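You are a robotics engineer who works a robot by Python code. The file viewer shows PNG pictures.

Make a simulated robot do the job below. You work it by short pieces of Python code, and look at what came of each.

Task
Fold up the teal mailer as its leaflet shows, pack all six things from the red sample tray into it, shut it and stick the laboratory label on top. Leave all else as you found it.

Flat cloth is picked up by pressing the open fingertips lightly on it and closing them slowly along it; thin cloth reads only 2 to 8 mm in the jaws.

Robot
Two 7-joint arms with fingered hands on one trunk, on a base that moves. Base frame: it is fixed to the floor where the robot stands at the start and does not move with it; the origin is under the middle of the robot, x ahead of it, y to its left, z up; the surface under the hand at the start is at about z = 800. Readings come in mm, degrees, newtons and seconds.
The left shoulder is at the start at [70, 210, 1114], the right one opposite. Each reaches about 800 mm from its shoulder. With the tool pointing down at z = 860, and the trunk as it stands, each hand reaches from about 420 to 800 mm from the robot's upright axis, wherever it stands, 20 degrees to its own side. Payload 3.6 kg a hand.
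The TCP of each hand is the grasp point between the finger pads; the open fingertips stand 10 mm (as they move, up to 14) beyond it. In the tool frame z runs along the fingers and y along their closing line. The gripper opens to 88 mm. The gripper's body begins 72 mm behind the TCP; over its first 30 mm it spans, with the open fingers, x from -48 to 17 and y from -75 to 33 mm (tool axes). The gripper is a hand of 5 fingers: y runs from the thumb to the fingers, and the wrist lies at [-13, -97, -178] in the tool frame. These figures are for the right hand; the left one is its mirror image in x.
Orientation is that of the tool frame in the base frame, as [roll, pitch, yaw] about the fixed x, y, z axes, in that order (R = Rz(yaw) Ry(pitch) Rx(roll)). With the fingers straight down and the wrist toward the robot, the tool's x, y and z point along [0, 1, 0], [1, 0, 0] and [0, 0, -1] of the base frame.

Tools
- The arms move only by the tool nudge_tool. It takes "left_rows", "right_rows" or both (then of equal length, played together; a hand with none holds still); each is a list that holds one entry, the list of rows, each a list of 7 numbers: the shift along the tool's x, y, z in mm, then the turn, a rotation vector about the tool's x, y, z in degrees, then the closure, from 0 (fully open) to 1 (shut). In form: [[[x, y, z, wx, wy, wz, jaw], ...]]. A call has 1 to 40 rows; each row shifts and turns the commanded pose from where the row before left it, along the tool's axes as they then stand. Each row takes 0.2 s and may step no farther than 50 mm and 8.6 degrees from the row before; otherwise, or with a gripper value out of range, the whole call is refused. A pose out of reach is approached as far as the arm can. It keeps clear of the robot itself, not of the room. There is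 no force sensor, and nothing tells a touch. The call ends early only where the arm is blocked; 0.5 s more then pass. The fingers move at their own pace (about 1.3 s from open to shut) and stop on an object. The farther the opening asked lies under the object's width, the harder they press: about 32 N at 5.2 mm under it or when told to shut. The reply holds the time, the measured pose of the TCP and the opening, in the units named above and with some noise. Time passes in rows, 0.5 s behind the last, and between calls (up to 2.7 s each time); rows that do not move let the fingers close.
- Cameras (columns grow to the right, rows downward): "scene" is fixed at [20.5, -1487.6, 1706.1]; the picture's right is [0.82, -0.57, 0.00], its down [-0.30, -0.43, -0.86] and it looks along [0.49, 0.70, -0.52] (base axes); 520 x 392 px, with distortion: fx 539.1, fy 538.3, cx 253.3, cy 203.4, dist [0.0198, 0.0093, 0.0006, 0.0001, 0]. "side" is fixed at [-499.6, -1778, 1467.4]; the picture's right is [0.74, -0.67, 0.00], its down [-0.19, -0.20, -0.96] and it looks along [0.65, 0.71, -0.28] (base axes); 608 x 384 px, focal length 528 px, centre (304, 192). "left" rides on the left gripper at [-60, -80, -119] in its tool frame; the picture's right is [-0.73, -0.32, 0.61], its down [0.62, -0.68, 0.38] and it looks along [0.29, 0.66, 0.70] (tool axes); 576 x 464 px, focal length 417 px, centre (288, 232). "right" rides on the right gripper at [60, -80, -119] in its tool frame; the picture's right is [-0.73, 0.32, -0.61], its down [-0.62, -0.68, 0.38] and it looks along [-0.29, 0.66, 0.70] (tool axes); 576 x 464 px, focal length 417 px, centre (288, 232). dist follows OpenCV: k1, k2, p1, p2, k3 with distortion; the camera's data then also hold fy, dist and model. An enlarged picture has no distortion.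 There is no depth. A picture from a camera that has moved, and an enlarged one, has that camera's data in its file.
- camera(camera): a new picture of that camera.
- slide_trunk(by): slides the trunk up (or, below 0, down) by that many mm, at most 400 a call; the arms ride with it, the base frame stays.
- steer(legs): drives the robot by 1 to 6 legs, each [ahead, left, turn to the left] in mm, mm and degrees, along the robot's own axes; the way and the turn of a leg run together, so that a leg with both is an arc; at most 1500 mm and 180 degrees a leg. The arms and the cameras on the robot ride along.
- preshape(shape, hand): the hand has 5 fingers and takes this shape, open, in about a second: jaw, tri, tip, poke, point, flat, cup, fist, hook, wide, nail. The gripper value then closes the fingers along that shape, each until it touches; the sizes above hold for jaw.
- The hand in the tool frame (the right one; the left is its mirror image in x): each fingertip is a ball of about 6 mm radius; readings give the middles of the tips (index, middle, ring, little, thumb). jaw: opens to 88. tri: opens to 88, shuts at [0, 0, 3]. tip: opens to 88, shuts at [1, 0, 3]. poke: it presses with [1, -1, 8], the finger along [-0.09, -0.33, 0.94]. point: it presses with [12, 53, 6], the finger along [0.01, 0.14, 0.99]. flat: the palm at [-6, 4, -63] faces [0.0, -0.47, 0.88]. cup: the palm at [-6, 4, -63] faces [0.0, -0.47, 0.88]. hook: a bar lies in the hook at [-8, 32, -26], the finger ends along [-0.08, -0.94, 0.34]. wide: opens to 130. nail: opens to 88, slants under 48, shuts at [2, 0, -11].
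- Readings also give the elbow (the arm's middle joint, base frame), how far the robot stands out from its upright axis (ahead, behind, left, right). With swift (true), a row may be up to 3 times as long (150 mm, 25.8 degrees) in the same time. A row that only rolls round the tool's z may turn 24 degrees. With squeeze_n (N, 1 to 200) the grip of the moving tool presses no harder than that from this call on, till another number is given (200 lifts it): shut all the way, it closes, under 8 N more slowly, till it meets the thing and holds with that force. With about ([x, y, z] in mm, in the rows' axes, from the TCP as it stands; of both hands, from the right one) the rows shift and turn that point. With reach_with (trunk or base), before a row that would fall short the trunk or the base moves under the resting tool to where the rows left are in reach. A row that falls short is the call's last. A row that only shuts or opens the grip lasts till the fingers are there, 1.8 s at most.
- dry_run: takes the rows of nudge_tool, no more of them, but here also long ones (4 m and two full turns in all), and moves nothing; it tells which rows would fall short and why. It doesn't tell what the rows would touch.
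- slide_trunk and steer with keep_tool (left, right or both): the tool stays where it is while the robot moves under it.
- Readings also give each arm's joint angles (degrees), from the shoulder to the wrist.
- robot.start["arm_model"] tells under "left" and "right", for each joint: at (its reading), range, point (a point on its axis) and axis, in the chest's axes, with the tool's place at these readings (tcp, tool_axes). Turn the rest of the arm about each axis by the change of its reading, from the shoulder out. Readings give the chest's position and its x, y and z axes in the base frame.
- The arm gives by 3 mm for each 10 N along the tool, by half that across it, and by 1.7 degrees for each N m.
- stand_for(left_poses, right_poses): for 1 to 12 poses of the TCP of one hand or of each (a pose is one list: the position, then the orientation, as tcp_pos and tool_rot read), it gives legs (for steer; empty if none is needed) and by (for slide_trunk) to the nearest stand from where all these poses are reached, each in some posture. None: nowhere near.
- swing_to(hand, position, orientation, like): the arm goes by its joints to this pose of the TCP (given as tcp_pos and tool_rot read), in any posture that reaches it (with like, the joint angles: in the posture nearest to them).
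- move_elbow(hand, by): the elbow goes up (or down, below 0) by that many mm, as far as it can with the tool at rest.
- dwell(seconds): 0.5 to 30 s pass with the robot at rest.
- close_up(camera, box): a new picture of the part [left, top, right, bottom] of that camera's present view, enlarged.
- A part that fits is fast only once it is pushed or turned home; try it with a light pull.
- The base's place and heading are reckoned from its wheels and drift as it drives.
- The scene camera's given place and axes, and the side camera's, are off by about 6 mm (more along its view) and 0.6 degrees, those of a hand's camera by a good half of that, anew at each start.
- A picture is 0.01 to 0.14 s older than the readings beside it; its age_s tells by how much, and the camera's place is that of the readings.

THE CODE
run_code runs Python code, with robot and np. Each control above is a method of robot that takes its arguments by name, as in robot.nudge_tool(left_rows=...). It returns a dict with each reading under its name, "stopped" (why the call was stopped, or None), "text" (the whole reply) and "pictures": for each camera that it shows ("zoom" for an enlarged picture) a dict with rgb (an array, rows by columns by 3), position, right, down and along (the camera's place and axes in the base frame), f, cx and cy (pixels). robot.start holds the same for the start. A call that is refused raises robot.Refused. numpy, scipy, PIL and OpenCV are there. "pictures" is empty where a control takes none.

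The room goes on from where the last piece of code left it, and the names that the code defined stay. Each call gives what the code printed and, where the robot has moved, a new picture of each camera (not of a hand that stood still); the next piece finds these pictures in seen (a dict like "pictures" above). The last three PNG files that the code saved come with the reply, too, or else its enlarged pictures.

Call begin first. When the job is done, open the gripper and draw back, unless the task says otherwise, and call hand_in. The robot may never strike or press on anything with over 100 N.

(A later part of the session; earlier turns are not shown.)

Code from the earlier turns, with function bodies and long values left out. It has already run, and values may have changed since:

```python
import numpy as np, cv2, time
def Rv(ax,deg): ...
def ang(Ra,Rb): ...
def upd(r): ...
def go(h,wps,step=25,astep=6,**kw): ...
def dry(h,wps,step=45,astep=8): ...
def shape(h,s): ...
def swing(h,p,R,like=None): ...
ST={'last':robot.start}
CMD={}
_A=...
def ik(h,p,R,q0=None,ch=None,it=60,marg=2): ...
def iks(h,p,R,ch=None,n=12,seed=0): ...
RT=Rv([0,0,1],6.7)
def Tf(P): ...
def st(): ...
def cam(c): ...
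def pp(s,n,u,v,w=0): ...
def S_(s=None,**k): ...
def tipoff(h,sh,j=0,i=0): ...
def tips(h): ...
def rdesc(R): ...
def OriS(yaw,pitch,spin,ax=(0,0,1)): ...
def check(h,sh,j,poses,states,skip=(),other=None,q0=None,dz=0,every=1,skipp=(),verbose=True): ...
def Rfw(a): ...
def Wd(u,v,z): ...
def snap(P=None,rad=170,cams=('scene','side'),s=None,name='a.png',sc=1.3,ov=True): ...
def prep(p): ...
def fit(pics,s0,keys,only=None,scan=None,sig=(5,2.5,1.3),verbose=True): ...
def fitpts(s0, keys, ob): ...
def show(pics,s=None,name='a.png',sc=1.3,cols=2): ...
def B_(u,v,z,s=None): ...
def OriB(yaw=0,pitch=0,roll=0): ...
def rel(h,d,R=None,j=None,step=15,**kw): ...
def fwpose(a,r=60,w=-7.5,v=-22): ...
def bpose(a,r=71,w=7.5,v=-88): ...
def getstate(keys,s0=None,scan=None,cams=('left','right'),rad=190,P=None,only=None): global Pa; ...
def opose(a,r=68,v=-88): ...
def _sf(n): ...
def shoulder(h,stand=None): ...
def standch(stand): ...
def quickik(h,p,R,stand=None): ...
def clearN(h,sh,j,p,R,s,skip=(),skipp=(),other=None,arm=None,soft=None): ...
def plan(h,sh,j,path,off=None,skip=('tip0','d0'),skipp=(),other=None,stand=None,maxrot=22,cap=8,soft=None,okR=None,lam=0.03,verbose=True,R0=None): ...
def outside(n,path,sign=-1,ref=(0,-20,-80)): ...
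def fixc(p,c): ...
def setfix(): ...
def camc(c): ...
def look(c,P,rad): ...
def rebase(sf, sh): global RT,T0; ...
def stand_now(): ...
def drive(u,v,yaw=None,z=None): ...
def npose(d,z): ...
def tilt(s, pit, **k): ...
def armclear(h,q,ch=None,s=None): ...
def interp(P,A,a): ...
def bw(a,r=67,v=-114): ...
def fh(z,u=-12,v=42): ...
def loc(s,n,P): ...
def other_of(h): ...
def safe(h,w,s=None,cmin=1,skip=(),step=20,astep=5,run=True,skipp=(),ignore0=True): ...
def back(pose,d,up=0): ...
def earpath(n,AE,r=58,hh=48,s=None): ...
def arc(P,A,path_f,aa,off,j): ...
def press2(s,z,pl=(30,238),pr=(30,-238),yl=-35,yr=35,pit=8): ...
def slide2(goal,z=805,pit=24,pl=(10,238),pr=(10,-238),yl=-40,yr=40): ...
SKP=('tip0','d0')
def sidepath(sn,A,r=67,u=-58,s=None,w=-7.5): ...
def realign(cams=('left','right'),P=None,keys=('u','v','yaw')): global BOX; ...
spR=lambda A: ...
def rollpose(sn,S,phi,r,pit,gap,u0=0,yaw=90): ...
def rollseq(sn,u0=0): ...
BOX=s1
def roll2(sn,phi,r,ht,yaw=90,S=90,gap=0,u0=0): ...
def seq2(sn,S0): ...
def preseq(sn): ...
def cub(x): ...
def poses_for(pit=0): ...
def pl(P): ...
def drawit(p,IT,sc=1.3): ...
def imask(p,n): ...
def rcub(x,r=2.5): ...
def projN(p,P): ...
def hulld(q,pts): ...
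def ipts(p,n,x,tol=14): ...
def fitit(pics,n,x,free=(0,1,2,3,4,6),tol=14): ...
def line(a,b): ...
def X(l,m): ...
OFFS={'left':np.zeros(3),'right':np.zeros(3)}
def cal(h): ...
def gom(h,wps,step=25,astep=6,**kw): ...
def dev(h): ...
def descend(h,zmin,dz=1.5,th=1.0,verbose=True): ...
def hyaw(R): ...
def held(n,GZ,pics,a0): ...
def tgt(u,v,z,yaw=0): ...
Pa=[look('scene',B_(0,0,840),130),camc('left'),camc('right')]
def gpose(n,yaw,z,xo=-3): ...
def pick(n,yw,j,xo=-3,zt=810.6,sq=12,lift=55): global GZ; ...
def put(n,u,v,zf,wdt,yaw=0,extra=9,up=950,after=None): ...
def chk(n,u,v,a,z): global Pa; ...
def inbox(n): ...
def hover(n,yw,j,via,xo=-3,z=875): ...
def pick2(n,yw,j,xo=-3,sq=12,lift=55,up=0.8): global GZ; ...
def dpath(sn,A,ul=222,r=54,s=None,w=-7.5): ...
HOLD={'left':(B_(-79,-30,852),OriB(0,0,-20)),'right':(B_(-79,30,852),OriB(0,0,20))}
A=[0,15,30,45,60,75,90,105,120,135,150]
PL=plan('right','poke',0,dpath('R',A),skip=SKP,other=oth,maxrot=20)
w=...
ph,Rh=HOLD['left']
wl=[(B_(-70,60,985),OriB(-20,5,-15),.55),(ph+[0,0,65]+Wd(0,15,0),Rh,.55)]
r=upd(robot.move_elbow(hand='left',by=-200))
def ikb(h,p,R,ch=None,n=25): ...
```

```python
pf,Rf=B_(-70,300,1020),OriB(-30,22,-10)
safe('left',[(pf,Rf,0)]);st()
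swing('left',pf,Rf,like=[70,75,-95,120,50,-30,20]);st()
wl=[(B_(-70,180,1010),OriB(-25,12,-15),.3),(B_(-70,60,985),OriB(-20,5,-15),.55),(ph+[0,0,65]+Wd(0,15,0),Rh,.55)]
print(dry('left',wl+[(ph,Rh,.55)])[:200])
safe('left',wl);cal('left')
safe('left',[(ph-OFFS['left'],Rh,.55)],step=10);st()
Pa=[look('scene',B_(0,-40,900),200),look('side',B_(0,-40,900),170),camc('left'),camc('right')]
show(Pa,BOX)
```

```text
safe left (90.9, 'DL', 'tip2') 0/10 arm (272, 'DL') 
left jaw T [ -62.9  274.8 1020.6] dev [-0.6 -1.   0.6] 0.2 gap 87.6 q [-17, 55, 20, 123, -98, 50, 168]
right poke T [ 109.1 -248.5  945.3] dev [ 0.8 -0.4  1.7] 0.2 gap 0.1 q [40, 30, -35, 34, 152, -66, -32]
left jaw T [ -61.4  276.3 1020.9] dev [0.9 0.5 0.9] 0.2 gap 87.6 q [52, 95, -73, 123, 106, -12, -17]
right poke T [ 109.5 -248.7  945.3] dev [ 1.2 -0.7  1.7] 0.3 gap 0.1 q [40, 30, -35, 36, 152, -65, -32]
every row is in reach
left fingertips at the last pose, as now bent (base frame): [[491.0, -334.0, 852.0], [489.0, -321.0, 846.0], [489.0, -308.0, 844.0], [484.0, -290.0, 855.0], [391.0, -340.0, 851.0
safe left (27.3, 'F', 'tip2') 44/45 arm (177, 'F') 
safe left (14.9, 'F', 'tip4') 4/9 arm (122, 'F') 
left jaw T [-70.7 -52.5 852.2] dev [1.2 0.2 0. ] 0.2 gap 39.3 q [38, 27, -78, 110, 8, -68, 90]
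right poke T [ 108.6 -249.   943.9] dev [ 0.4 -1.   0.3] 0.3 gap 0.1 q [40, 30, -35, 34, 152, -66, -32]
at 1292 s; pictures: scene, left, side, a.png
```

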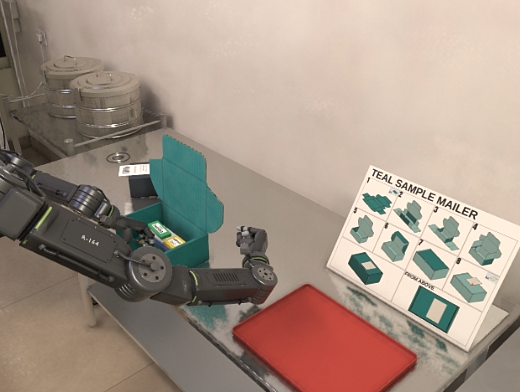

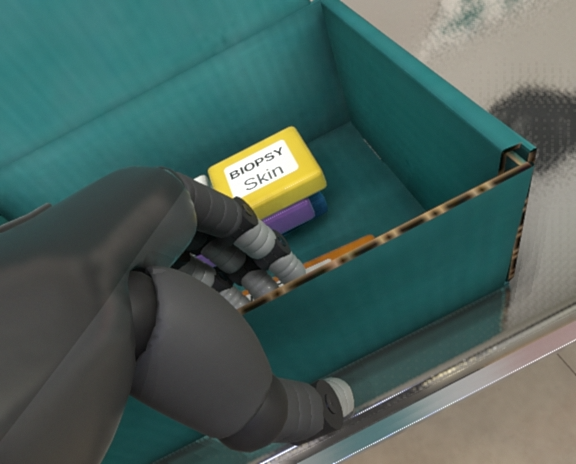

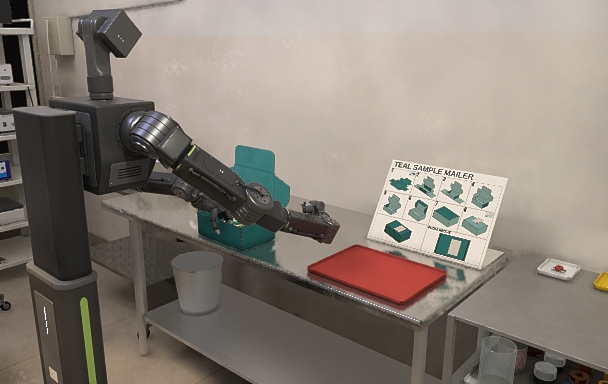

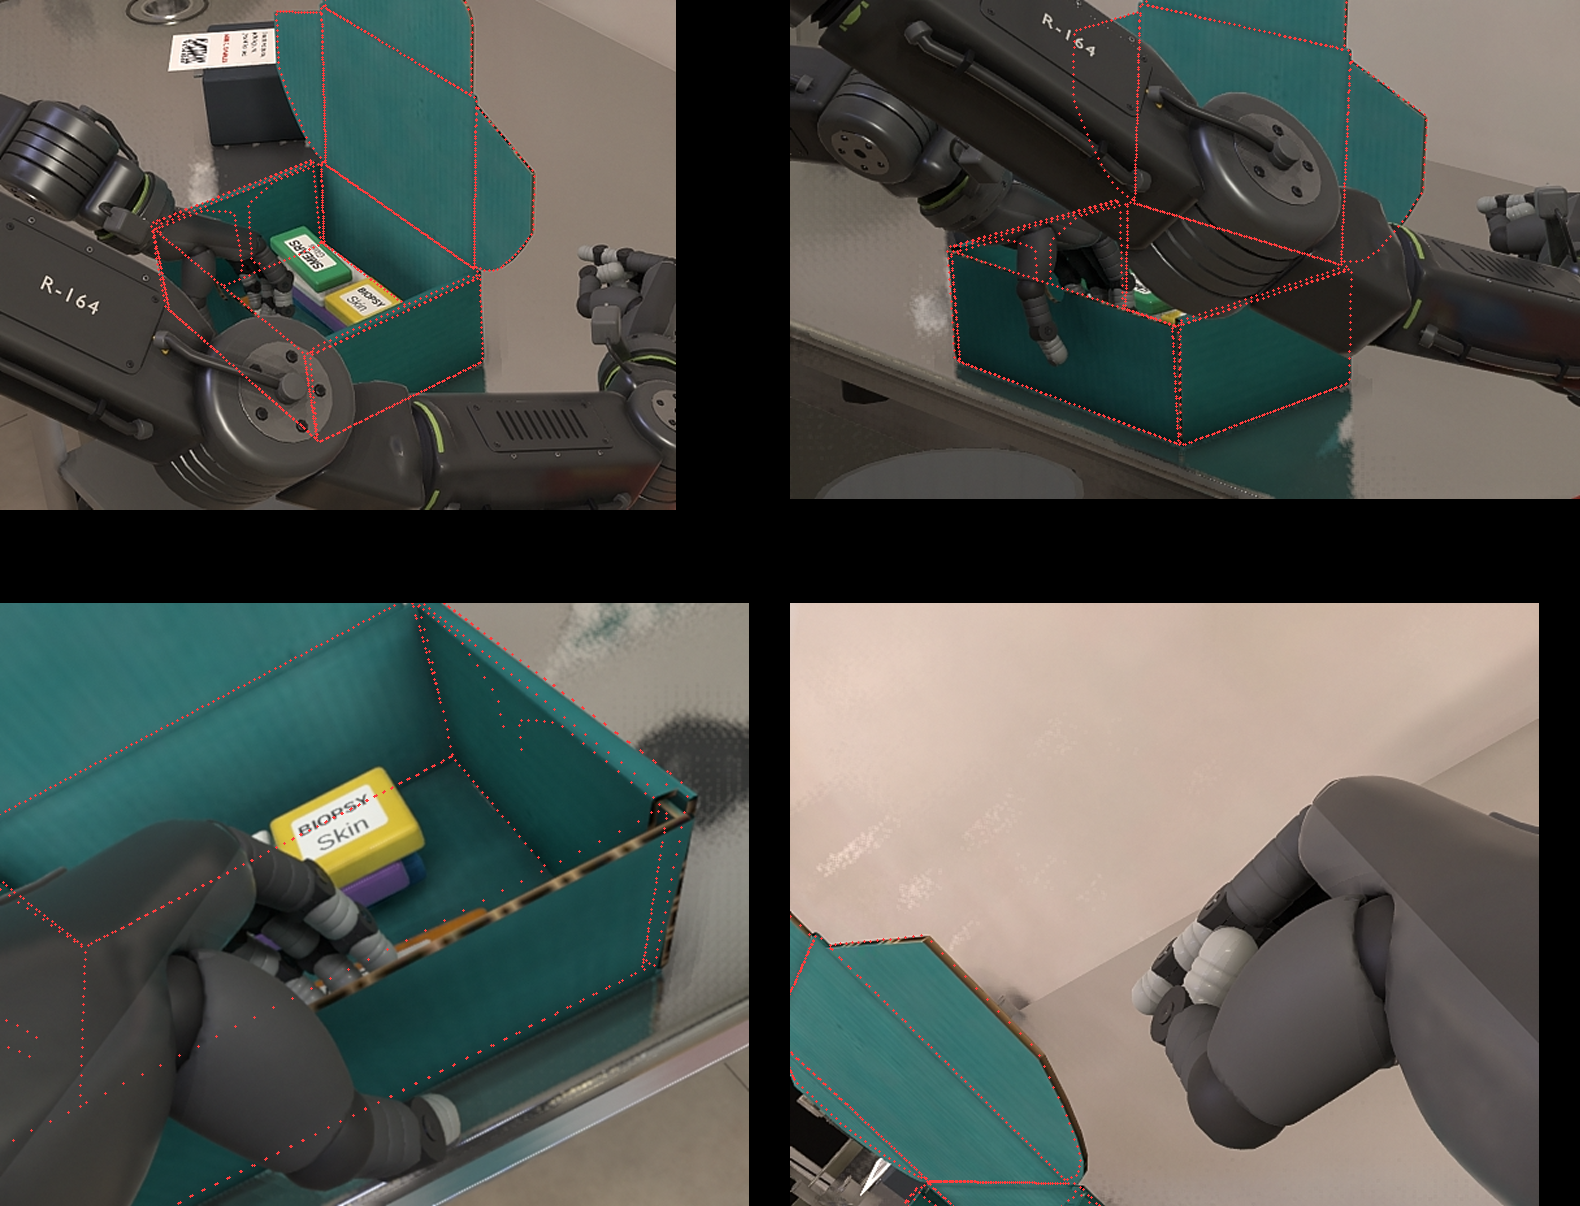

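```python
go('left',[(None,Rv([0,0,1],-4)@Rh,.8)]);go('left',[(None,None,1.0)],squeeze_n=28);upd(robot.dwell(seconds=.5));st()
go('left',[(CMD['left'][0]-[0,0,3],None,None)],1.5);st()
s1=getstate(['u','v','yaw','F'],cams=('left','right',),P=B_(0,-20,900),rad=200);BOX.update(s1)
show(Pa,BOX)
```

```text
left jaw T [-70.2 -52.5 852.4] dev [1.7 0.1 0.2] 0.2 gap 0.0 q [39, 28, -78, 110, 11, -65, 86]
right poke T [ 108.7 -249.   943.8] dev [ 0.5 -1.   0.2] 0.3 gap 0.1 q [40, 30, -35, 34, 152, -66, -32]
left jaw T [-70.5 -52.4 851.8] dev [1.4 0.3 2.6] 0.2 gap 0.0 q [39, 28, -78, 110, 11, -64, 86]
right poke T [ 108.5 -249.4  943.8] dev [ 0.2 -1.4  0.2] 0.3 gap 0.1 q [40, 30, -35, 34, 152, -66, -32]
{'u': 5.04, 'v': -25.08, 'yaw': 0.21, 'F': 85.46} 1413
at 1295 s; pictures: scene, left, side, a.png
```

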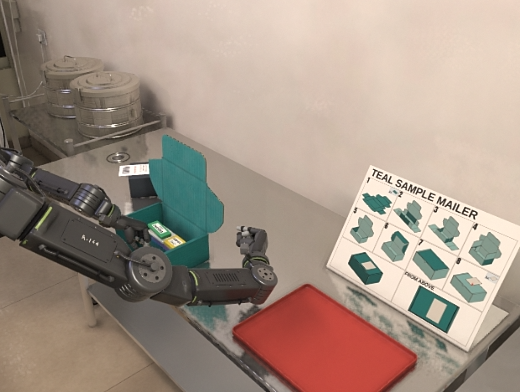

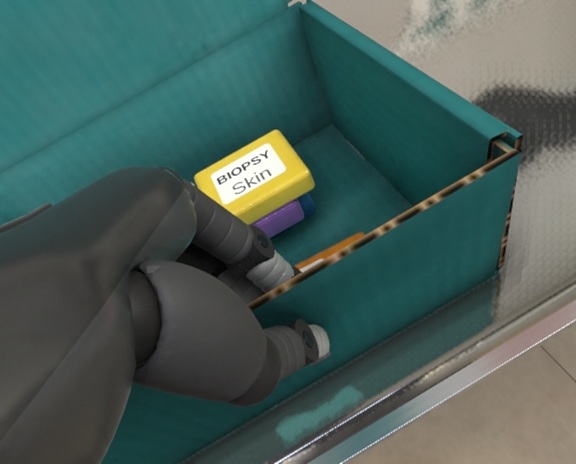

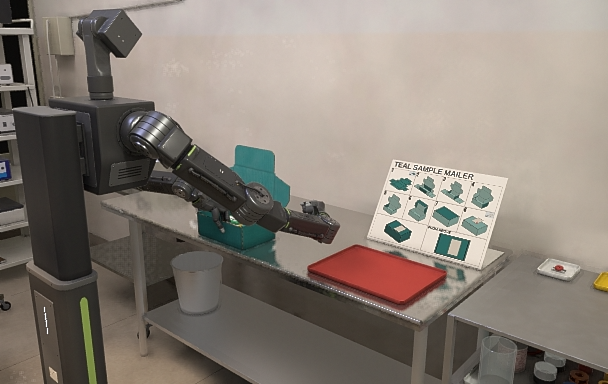

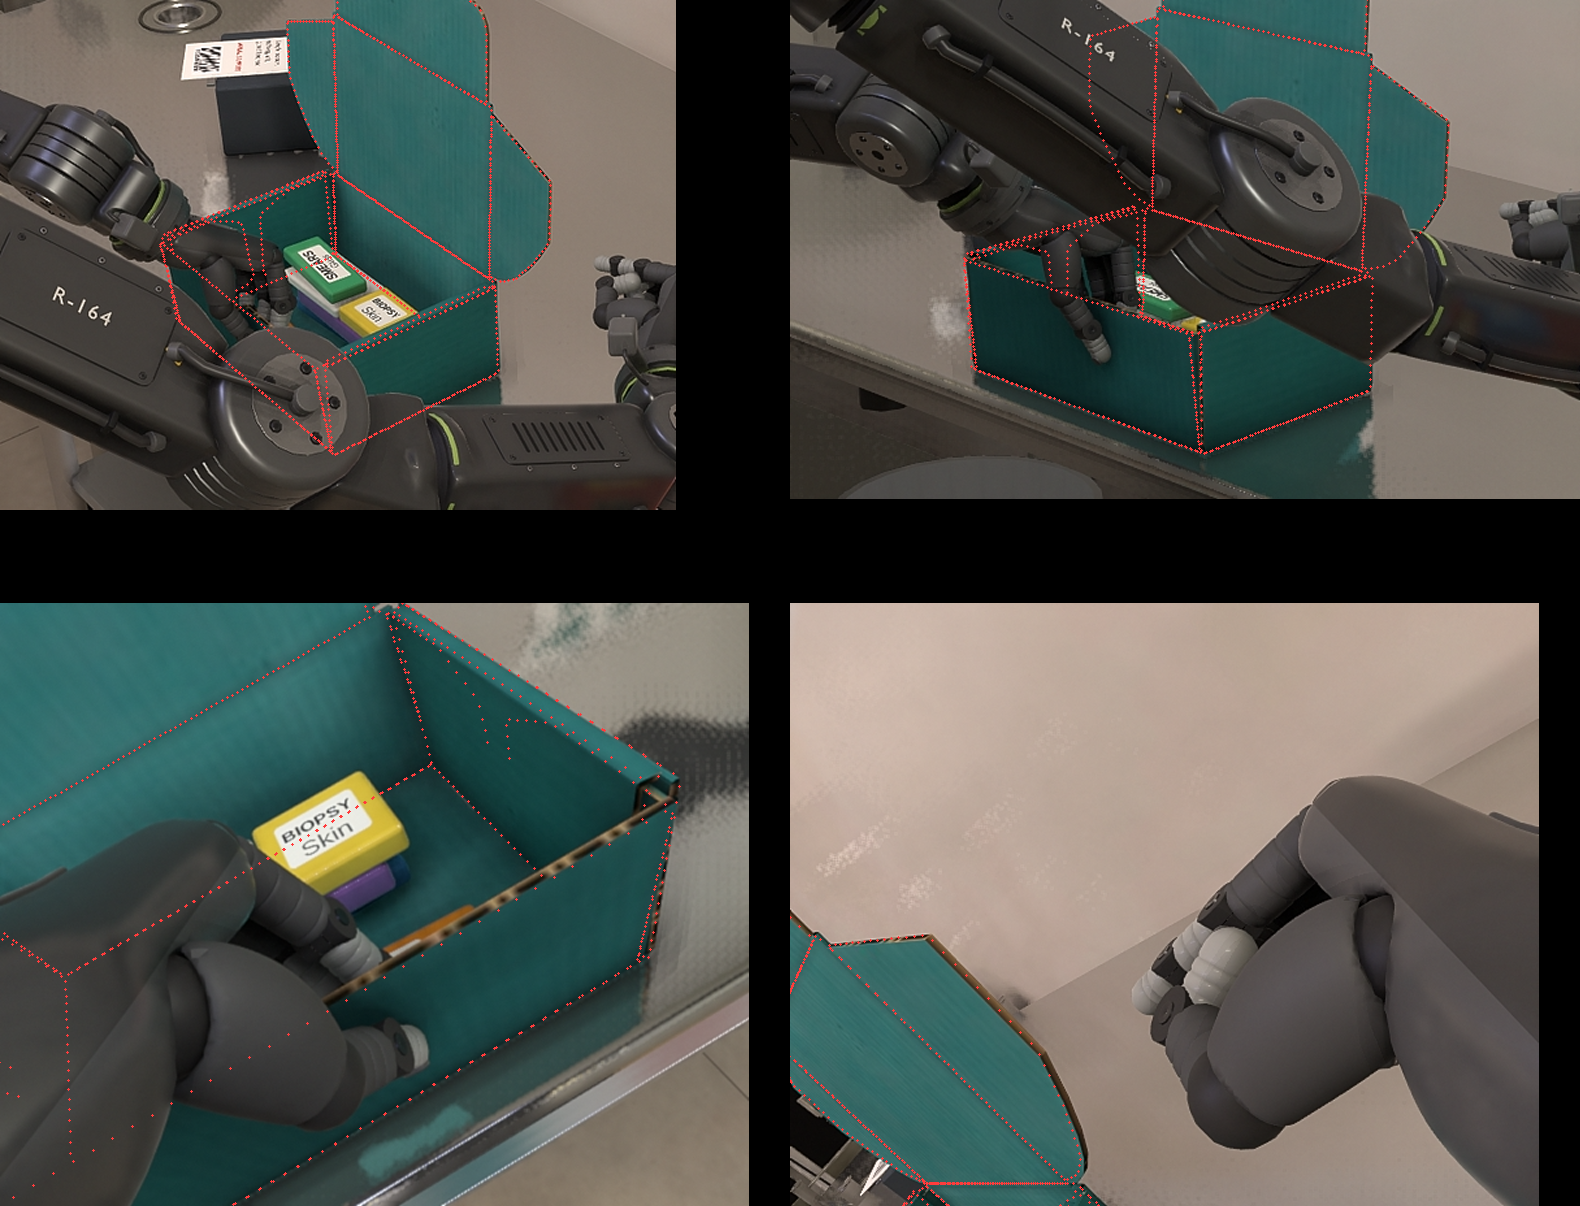

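```python
def repath(PL,path,h='right',sh='poke'):
    off=tipoff(h,sh,0);return [(t-R@off,R,j) for (p,R,j),(t,s) in zip(PL,path)]
PL=repath(PL,dpath('R',A))
go('right',[(PL[0][0]+Wd(6,0,0),PL[0][1],0)],10)
go('right',PL[:4],4,3);st()
s1=getstate(['u','v','yaw','B','L','DR'],S_(BOX,DR=40),scan={'L':range(-10,30,2),'DR':range(10,60,2)},cams=('left','right',),P=B_(30,-60,920),rad=200)
show(Pa,s1)
```

```text
left jaw T [-71.9 -52.7 851.7] dev [-0.1 -0.1  2.5] 0.3 gap 0.0 q [39, 28, -78, 110, 11, -64, 86]
right poke T [  60.6 -180.   946.5] dev [ 0.6 -2.6 -0.1] 0.3 gap 0.1 q [14, 29, -19, 76, 142, -37, -30]
{'u': 6.23, 'v': -23.38, 'yaw': 0.45, 'B': 91.08, 'L': 7.48, 'DR': 19.03} 1465
at 1301 s; pictures: scene, right, side, a.png
```

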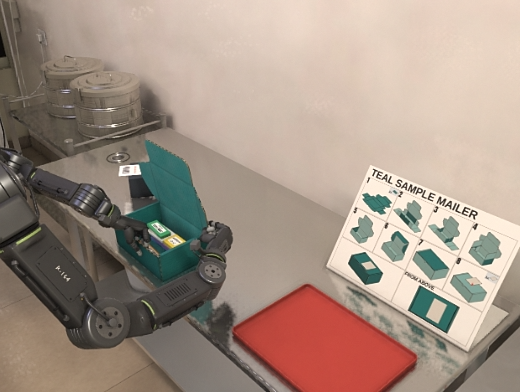

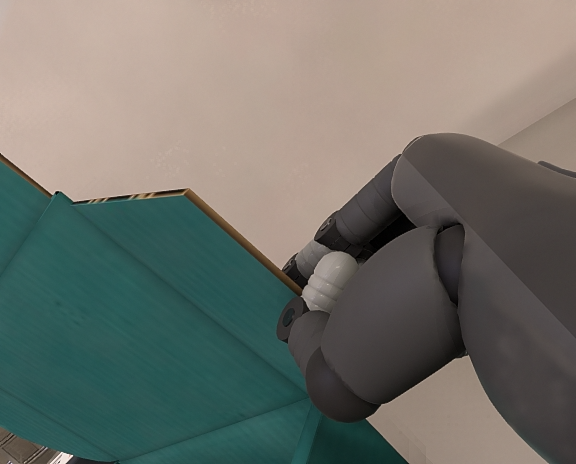

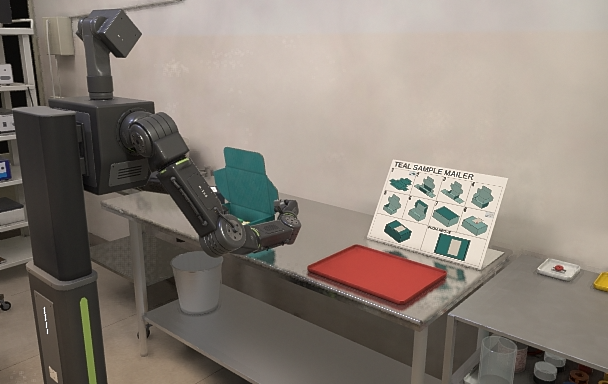

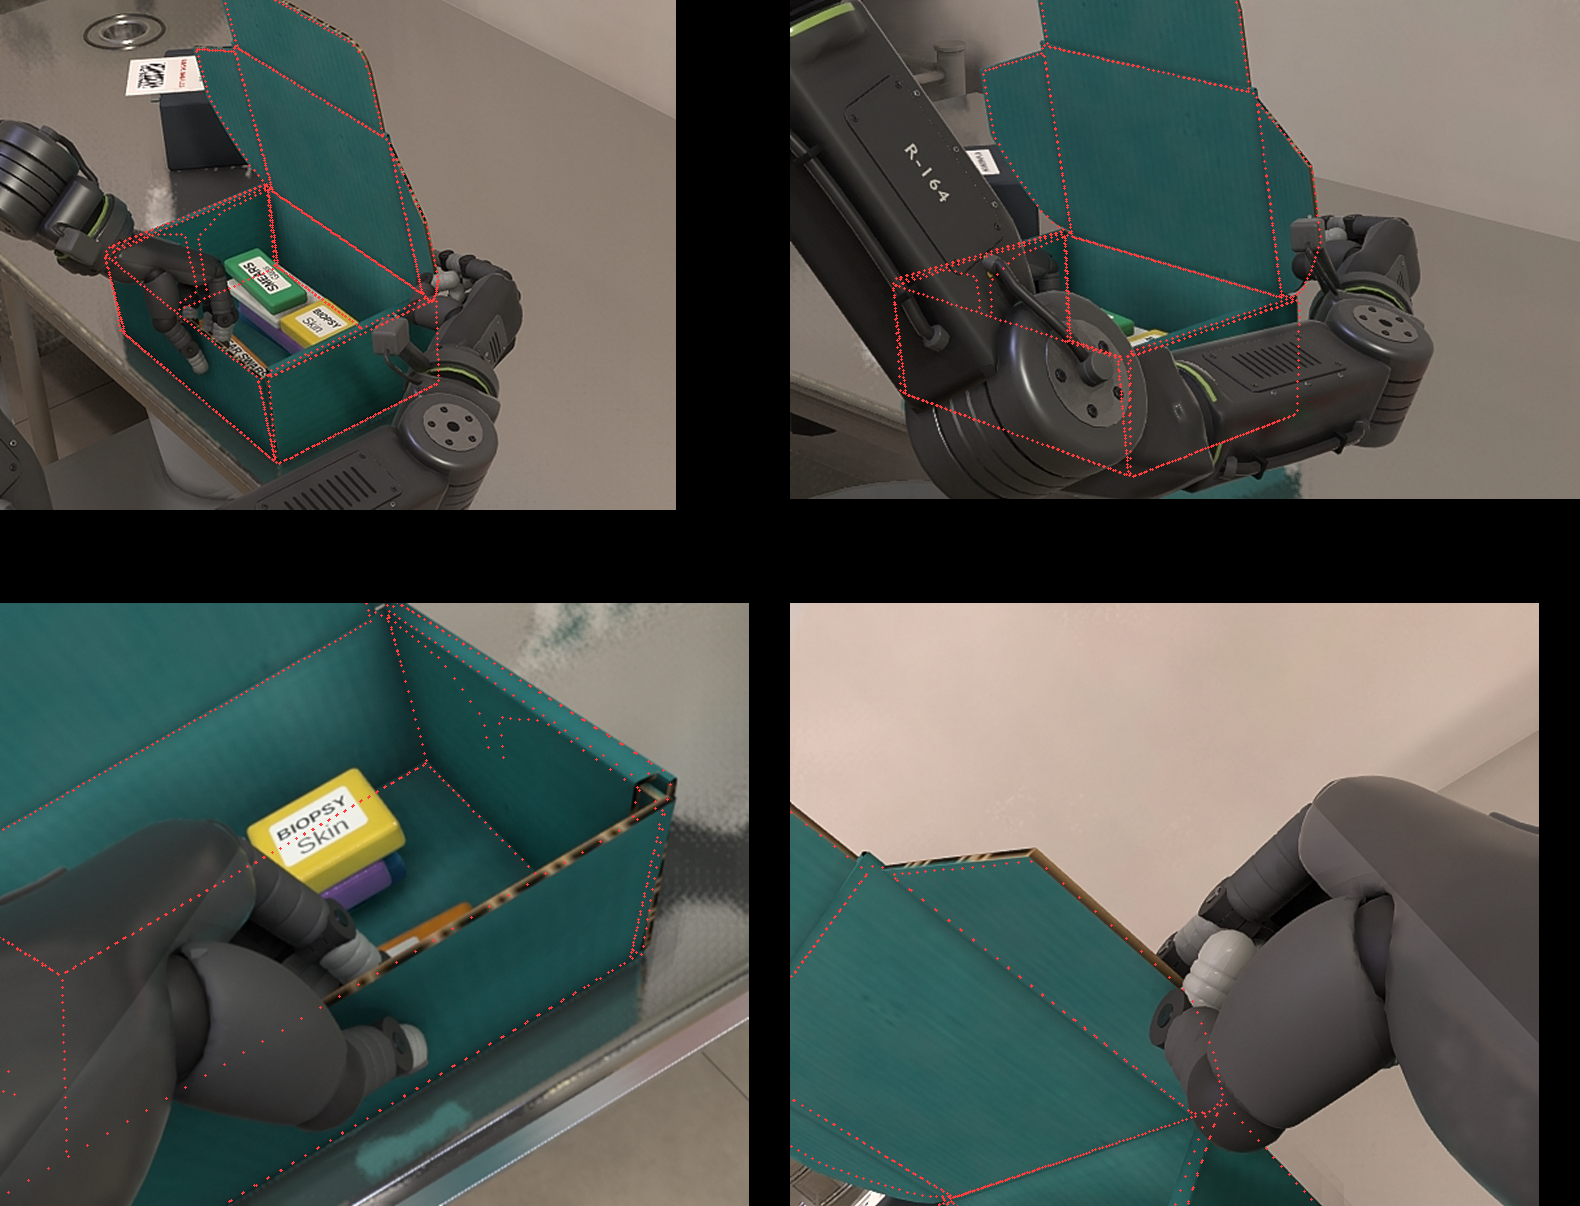

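```python
BOX.update(u=s1['u'],v=s1['v'],yaw=s1['yaw'])
print(loc(s1,'DR',tips('right')[0]))
def dpath2(sn,A,Bs,Ls,ul=226,r=57):
    sv=1 if sn=='L' else -1;o=[]
    for a,b,l in zip(A,Bs,Ls):
        s=S_(BOX,**{'D'+sn:a,'B':b,'L':l});o.append((pp(s,'D'+sn,ul,sv*(107+r),-7.5),s))
    return o
A2=[25,40,55,70,85,100,115,130,145]
path=dpath2('R',A2,np.interp(A2,[85,115],[91,87]),np.interp(A2,[25,40,70,100,130],[8,11,9,2,-3]))
PL=plan('right','poke',0,path,skip=SKP,other=other_of('right'),maxrot=15,R0=CMD['right'][1])
print(ang(PL[0][1],CMD['right'][1]),np.round((PL[0][0]-CMD['right'][0])@RT,1))
go('right',PL[:5],4,3);st()
s1=getstate(['u','v','yaw','B','L','DR'],S_(BOX,DR=85,B=91,L=6),scan={'L':range(-10,30,2),'DR':range(50,100,2)},cams=('left','right',),P=B_(30,-60,920),rad=200)
print(loc(s1,'DR',tips('right')[0]));show(Pa,s1)
```

```text
[ 226.5 -155.    -5.1]
right poke 0 clear [5, 6, 8, 8, 8, 8, 8, 8, 8] reach [40, 45, 50, 54, 56, 56, 56, 54, 52] rot [1, 3, 1, 1, 1, 2, 1, 0]
     z[0.27, 0.96, -0.03] y[0.95, -0.26, 0.17] -> z[0.34, 0.94, -0.02] y[0.93, -0.33, 0.14] -> z[0.4, 0.92, 0.0] y[0.91, -0.4, 0.12]
6.793631803747663 [-4.7 -9.5 -1.6]
left jaw T [-72.1 -52.4 852. ] dev [-0.2  0.2  2.8] 0.3 gap 0.0 q [39, 28, -78, 110, 11, -64, 86]
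right poke T [  18.7 -146.5  942.1] dev [-0.3 -1.8  0.3] 0.3 gap 0.1 q [0, 25, -17, 94, 138, -18, -31]
{'u': 3.68, 'v': -27.87, 'yaw': 0.16, 'B': 90.71, 'L': 6.45, 'DR': 84.99} 1210
[ 227.4 -160.2   -4.3]
at 1305 s; pictures: scene, right, side, a.png
```

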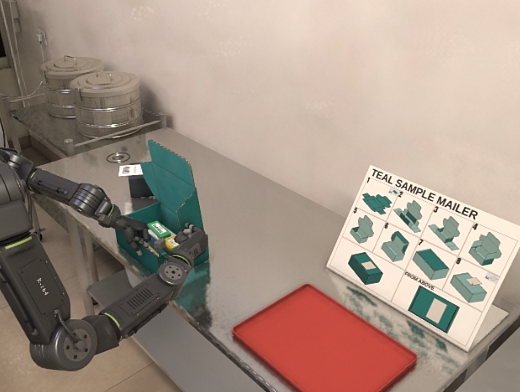

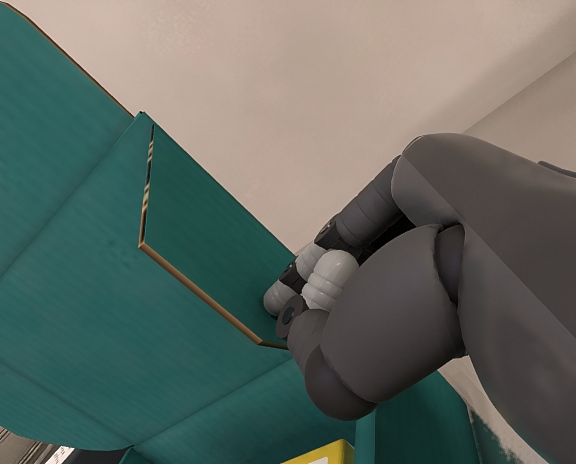

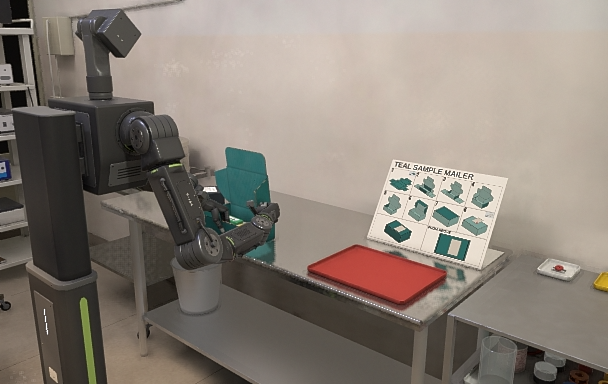

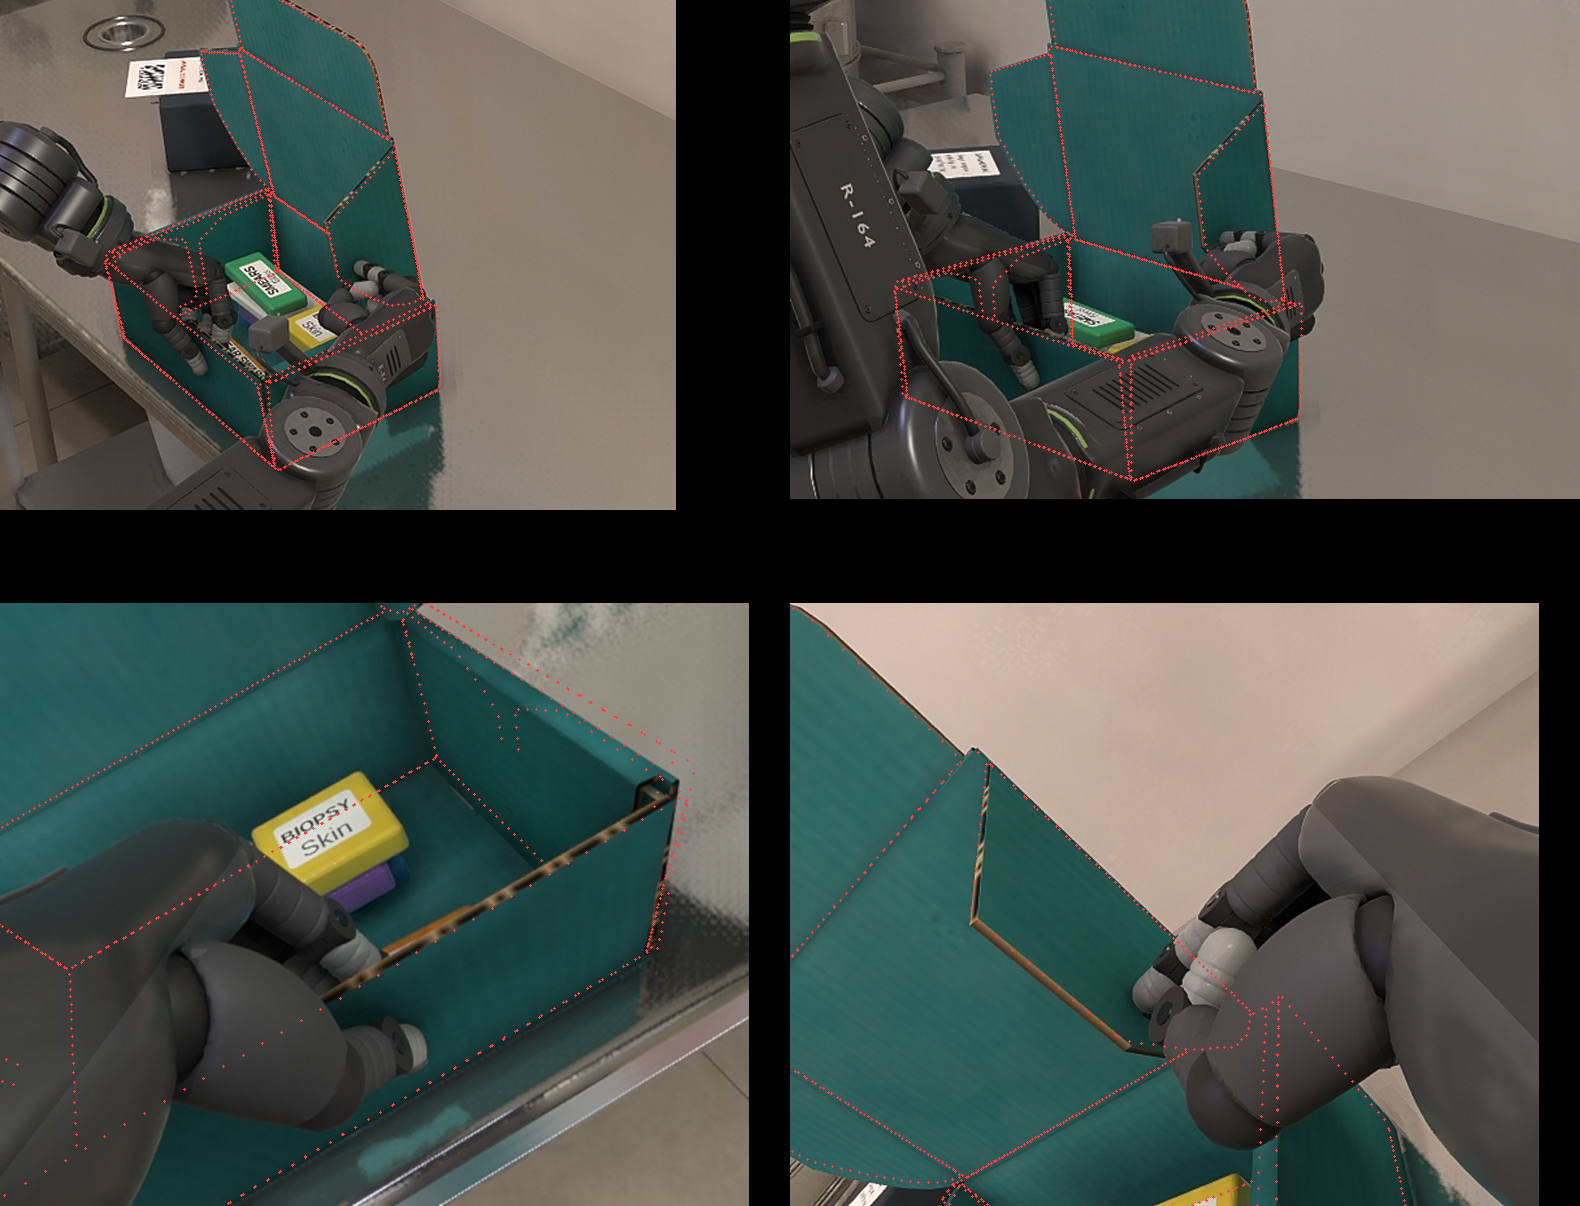

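```python
go('right',PL[5:8],4,3);upd(robot.dwell(seconds=2));st();print(Tf(ST['last']['right_elbow']).round())
s1=getstate(['B','L','DR'],S_(BOX,DR=125,B=88,L=0),scan={'L':range(-20,20,2),'DR':range(100,140,2)},cams=('left','right',),P=B_(30,-60,920),rad=200)
print(loc(s1,'DR',tips('right')[0]));show(Pa,s1,'b.png',sc=1.0)
go('right',PL[6:3:-1]+[(PL[4][0]+Wd(0,-25,0),None,None)],4,3);upd(robot.dwell(seconds=1))
s2=getstate(['B','L','DR'],S_(s1,DR=90),scan={'L':range(-20,20,2),'DR':range(70,110,2)},cams=('left','right',),P=B_(30,-60,920),rad=200)
show(Pa,s2,sc=1.0)
```

```text
left jaw T [-71.5 -52.9 851.9] dev [ 0.3 -0.2  2.7] 0.3 gap 0.0 q [39, 28, -78, 110, 11, -64, 86]
right poke T [  45.6 -102.3  953. ] dev [-0.7 -1.2 -0.1] 0.3 gap 0.1 q [4, 19, -21, 93, 134, -10, -30]
[-386. -325.  953.]
{'B': 91.84, 'L': -8.12, 'DR': 134.04} 1117
[ 227.  -156.5   -6.9]
{'B': 91.71, 'L': -4.05, 'DR': 94.0} 1195
at 1317 s; pictures: scene, right, side, b.png, a.png
```

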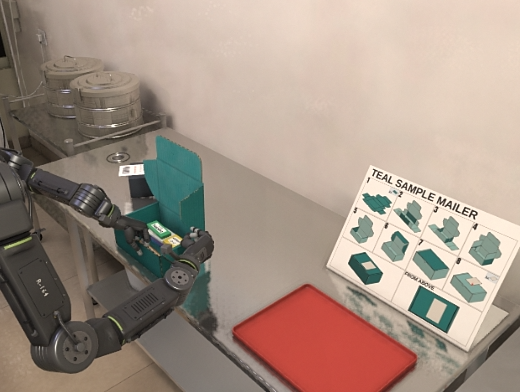

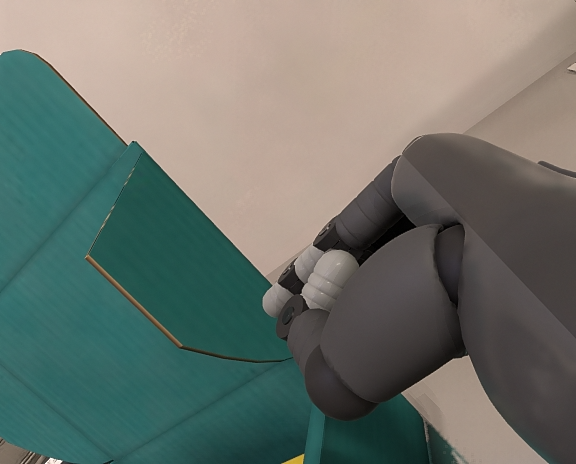

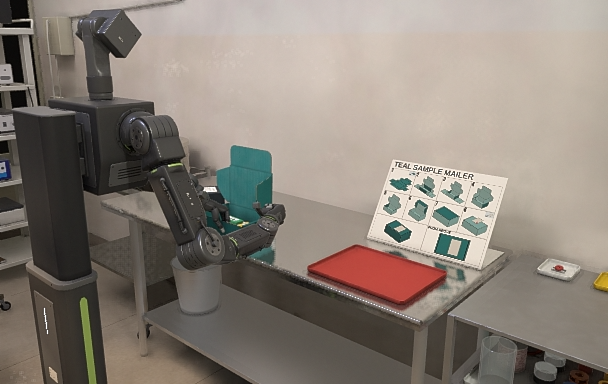

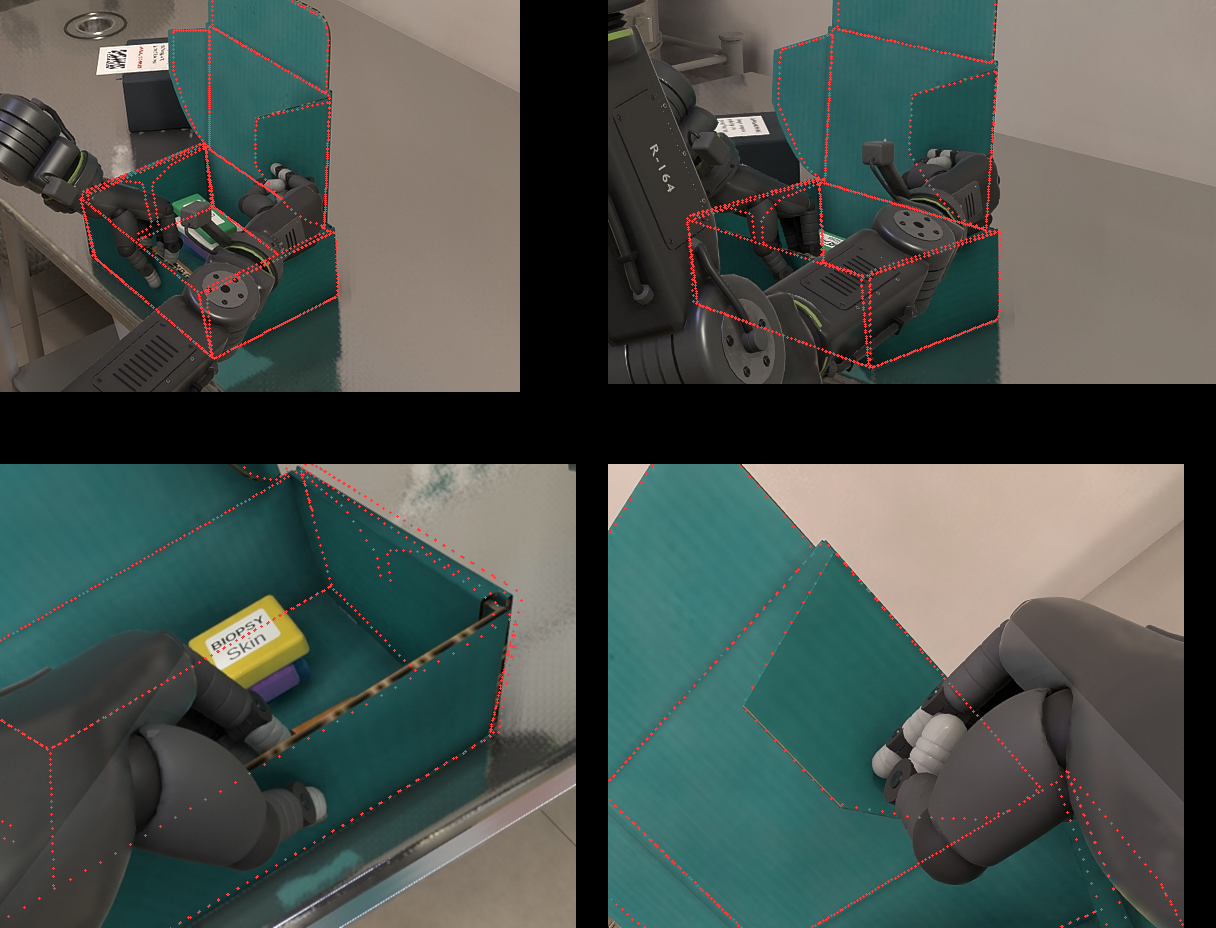

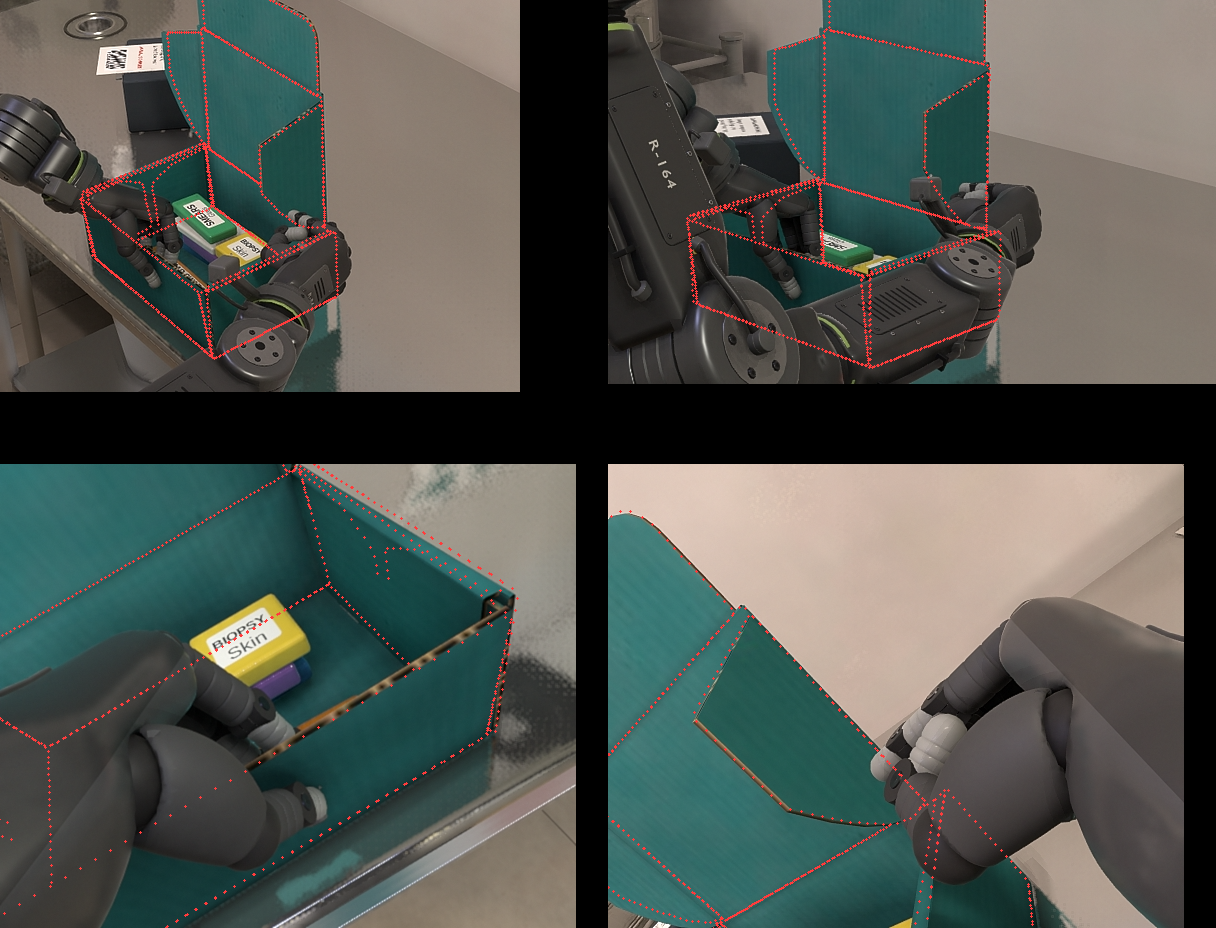

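```python
BOX.update(B=s2['B'],L=s2['L'],DR=s2['DR'])
safe('right',[(CMD['right'][0]+Wd(-15,-70,15),None,None),(B_(-40,-260,1000),OriB(45,35,20),0)])
shape('right','jaw')
go('left',[(CMD['left'][0]+[0,0,2.5],None,None)]);go('left',[(None,None,.6)]);upd(robot.dwell(seconds=.5))
go('left',[(CMD['left'][0]+[0,0,65]+Wd(0,15,0),None,None)],10)
safe('left',[(B_(-80,110,990),OriB(-20,25,-15),.3)]);st()
s1=getstate(['u','v','yaw','F','B','L','K','DL','DR'],cams=('left','right',),P=B_(0,0,930),rad=220);BOX.update(s1)
show(Pa,BOX)
```

```text
safe right (41.4, 'DR', 'tip0') 0/28 arm (88, 'table') 
safe left (31.2, 'F', 'tip4') 0/18 arm (176, 'F') 
left jaw T [-73.7  86.  988.9] dev [ 0.9  0.  -1.1] 0.3 gap 61.0 q [39, 64, -70, 140, 2, -50, 84]
right jaw T [ -31.5 -283.6  999.5] dev [ 0.2  0.1 -0.5] 0.2 gap 87.2 q [-4, 58, -2, 106, 118, -42, -44]
{'u': 6.29, 'v': -23.05, 'yaw': 2.25, 'F': 84.67, 'B': 91.42, 'L': -2.89, 'K': 0.4, 'DL': 0.49, 'DR': 94.19} 1917
at 1329 s; pictures: scene, right, left, side, a.png
```

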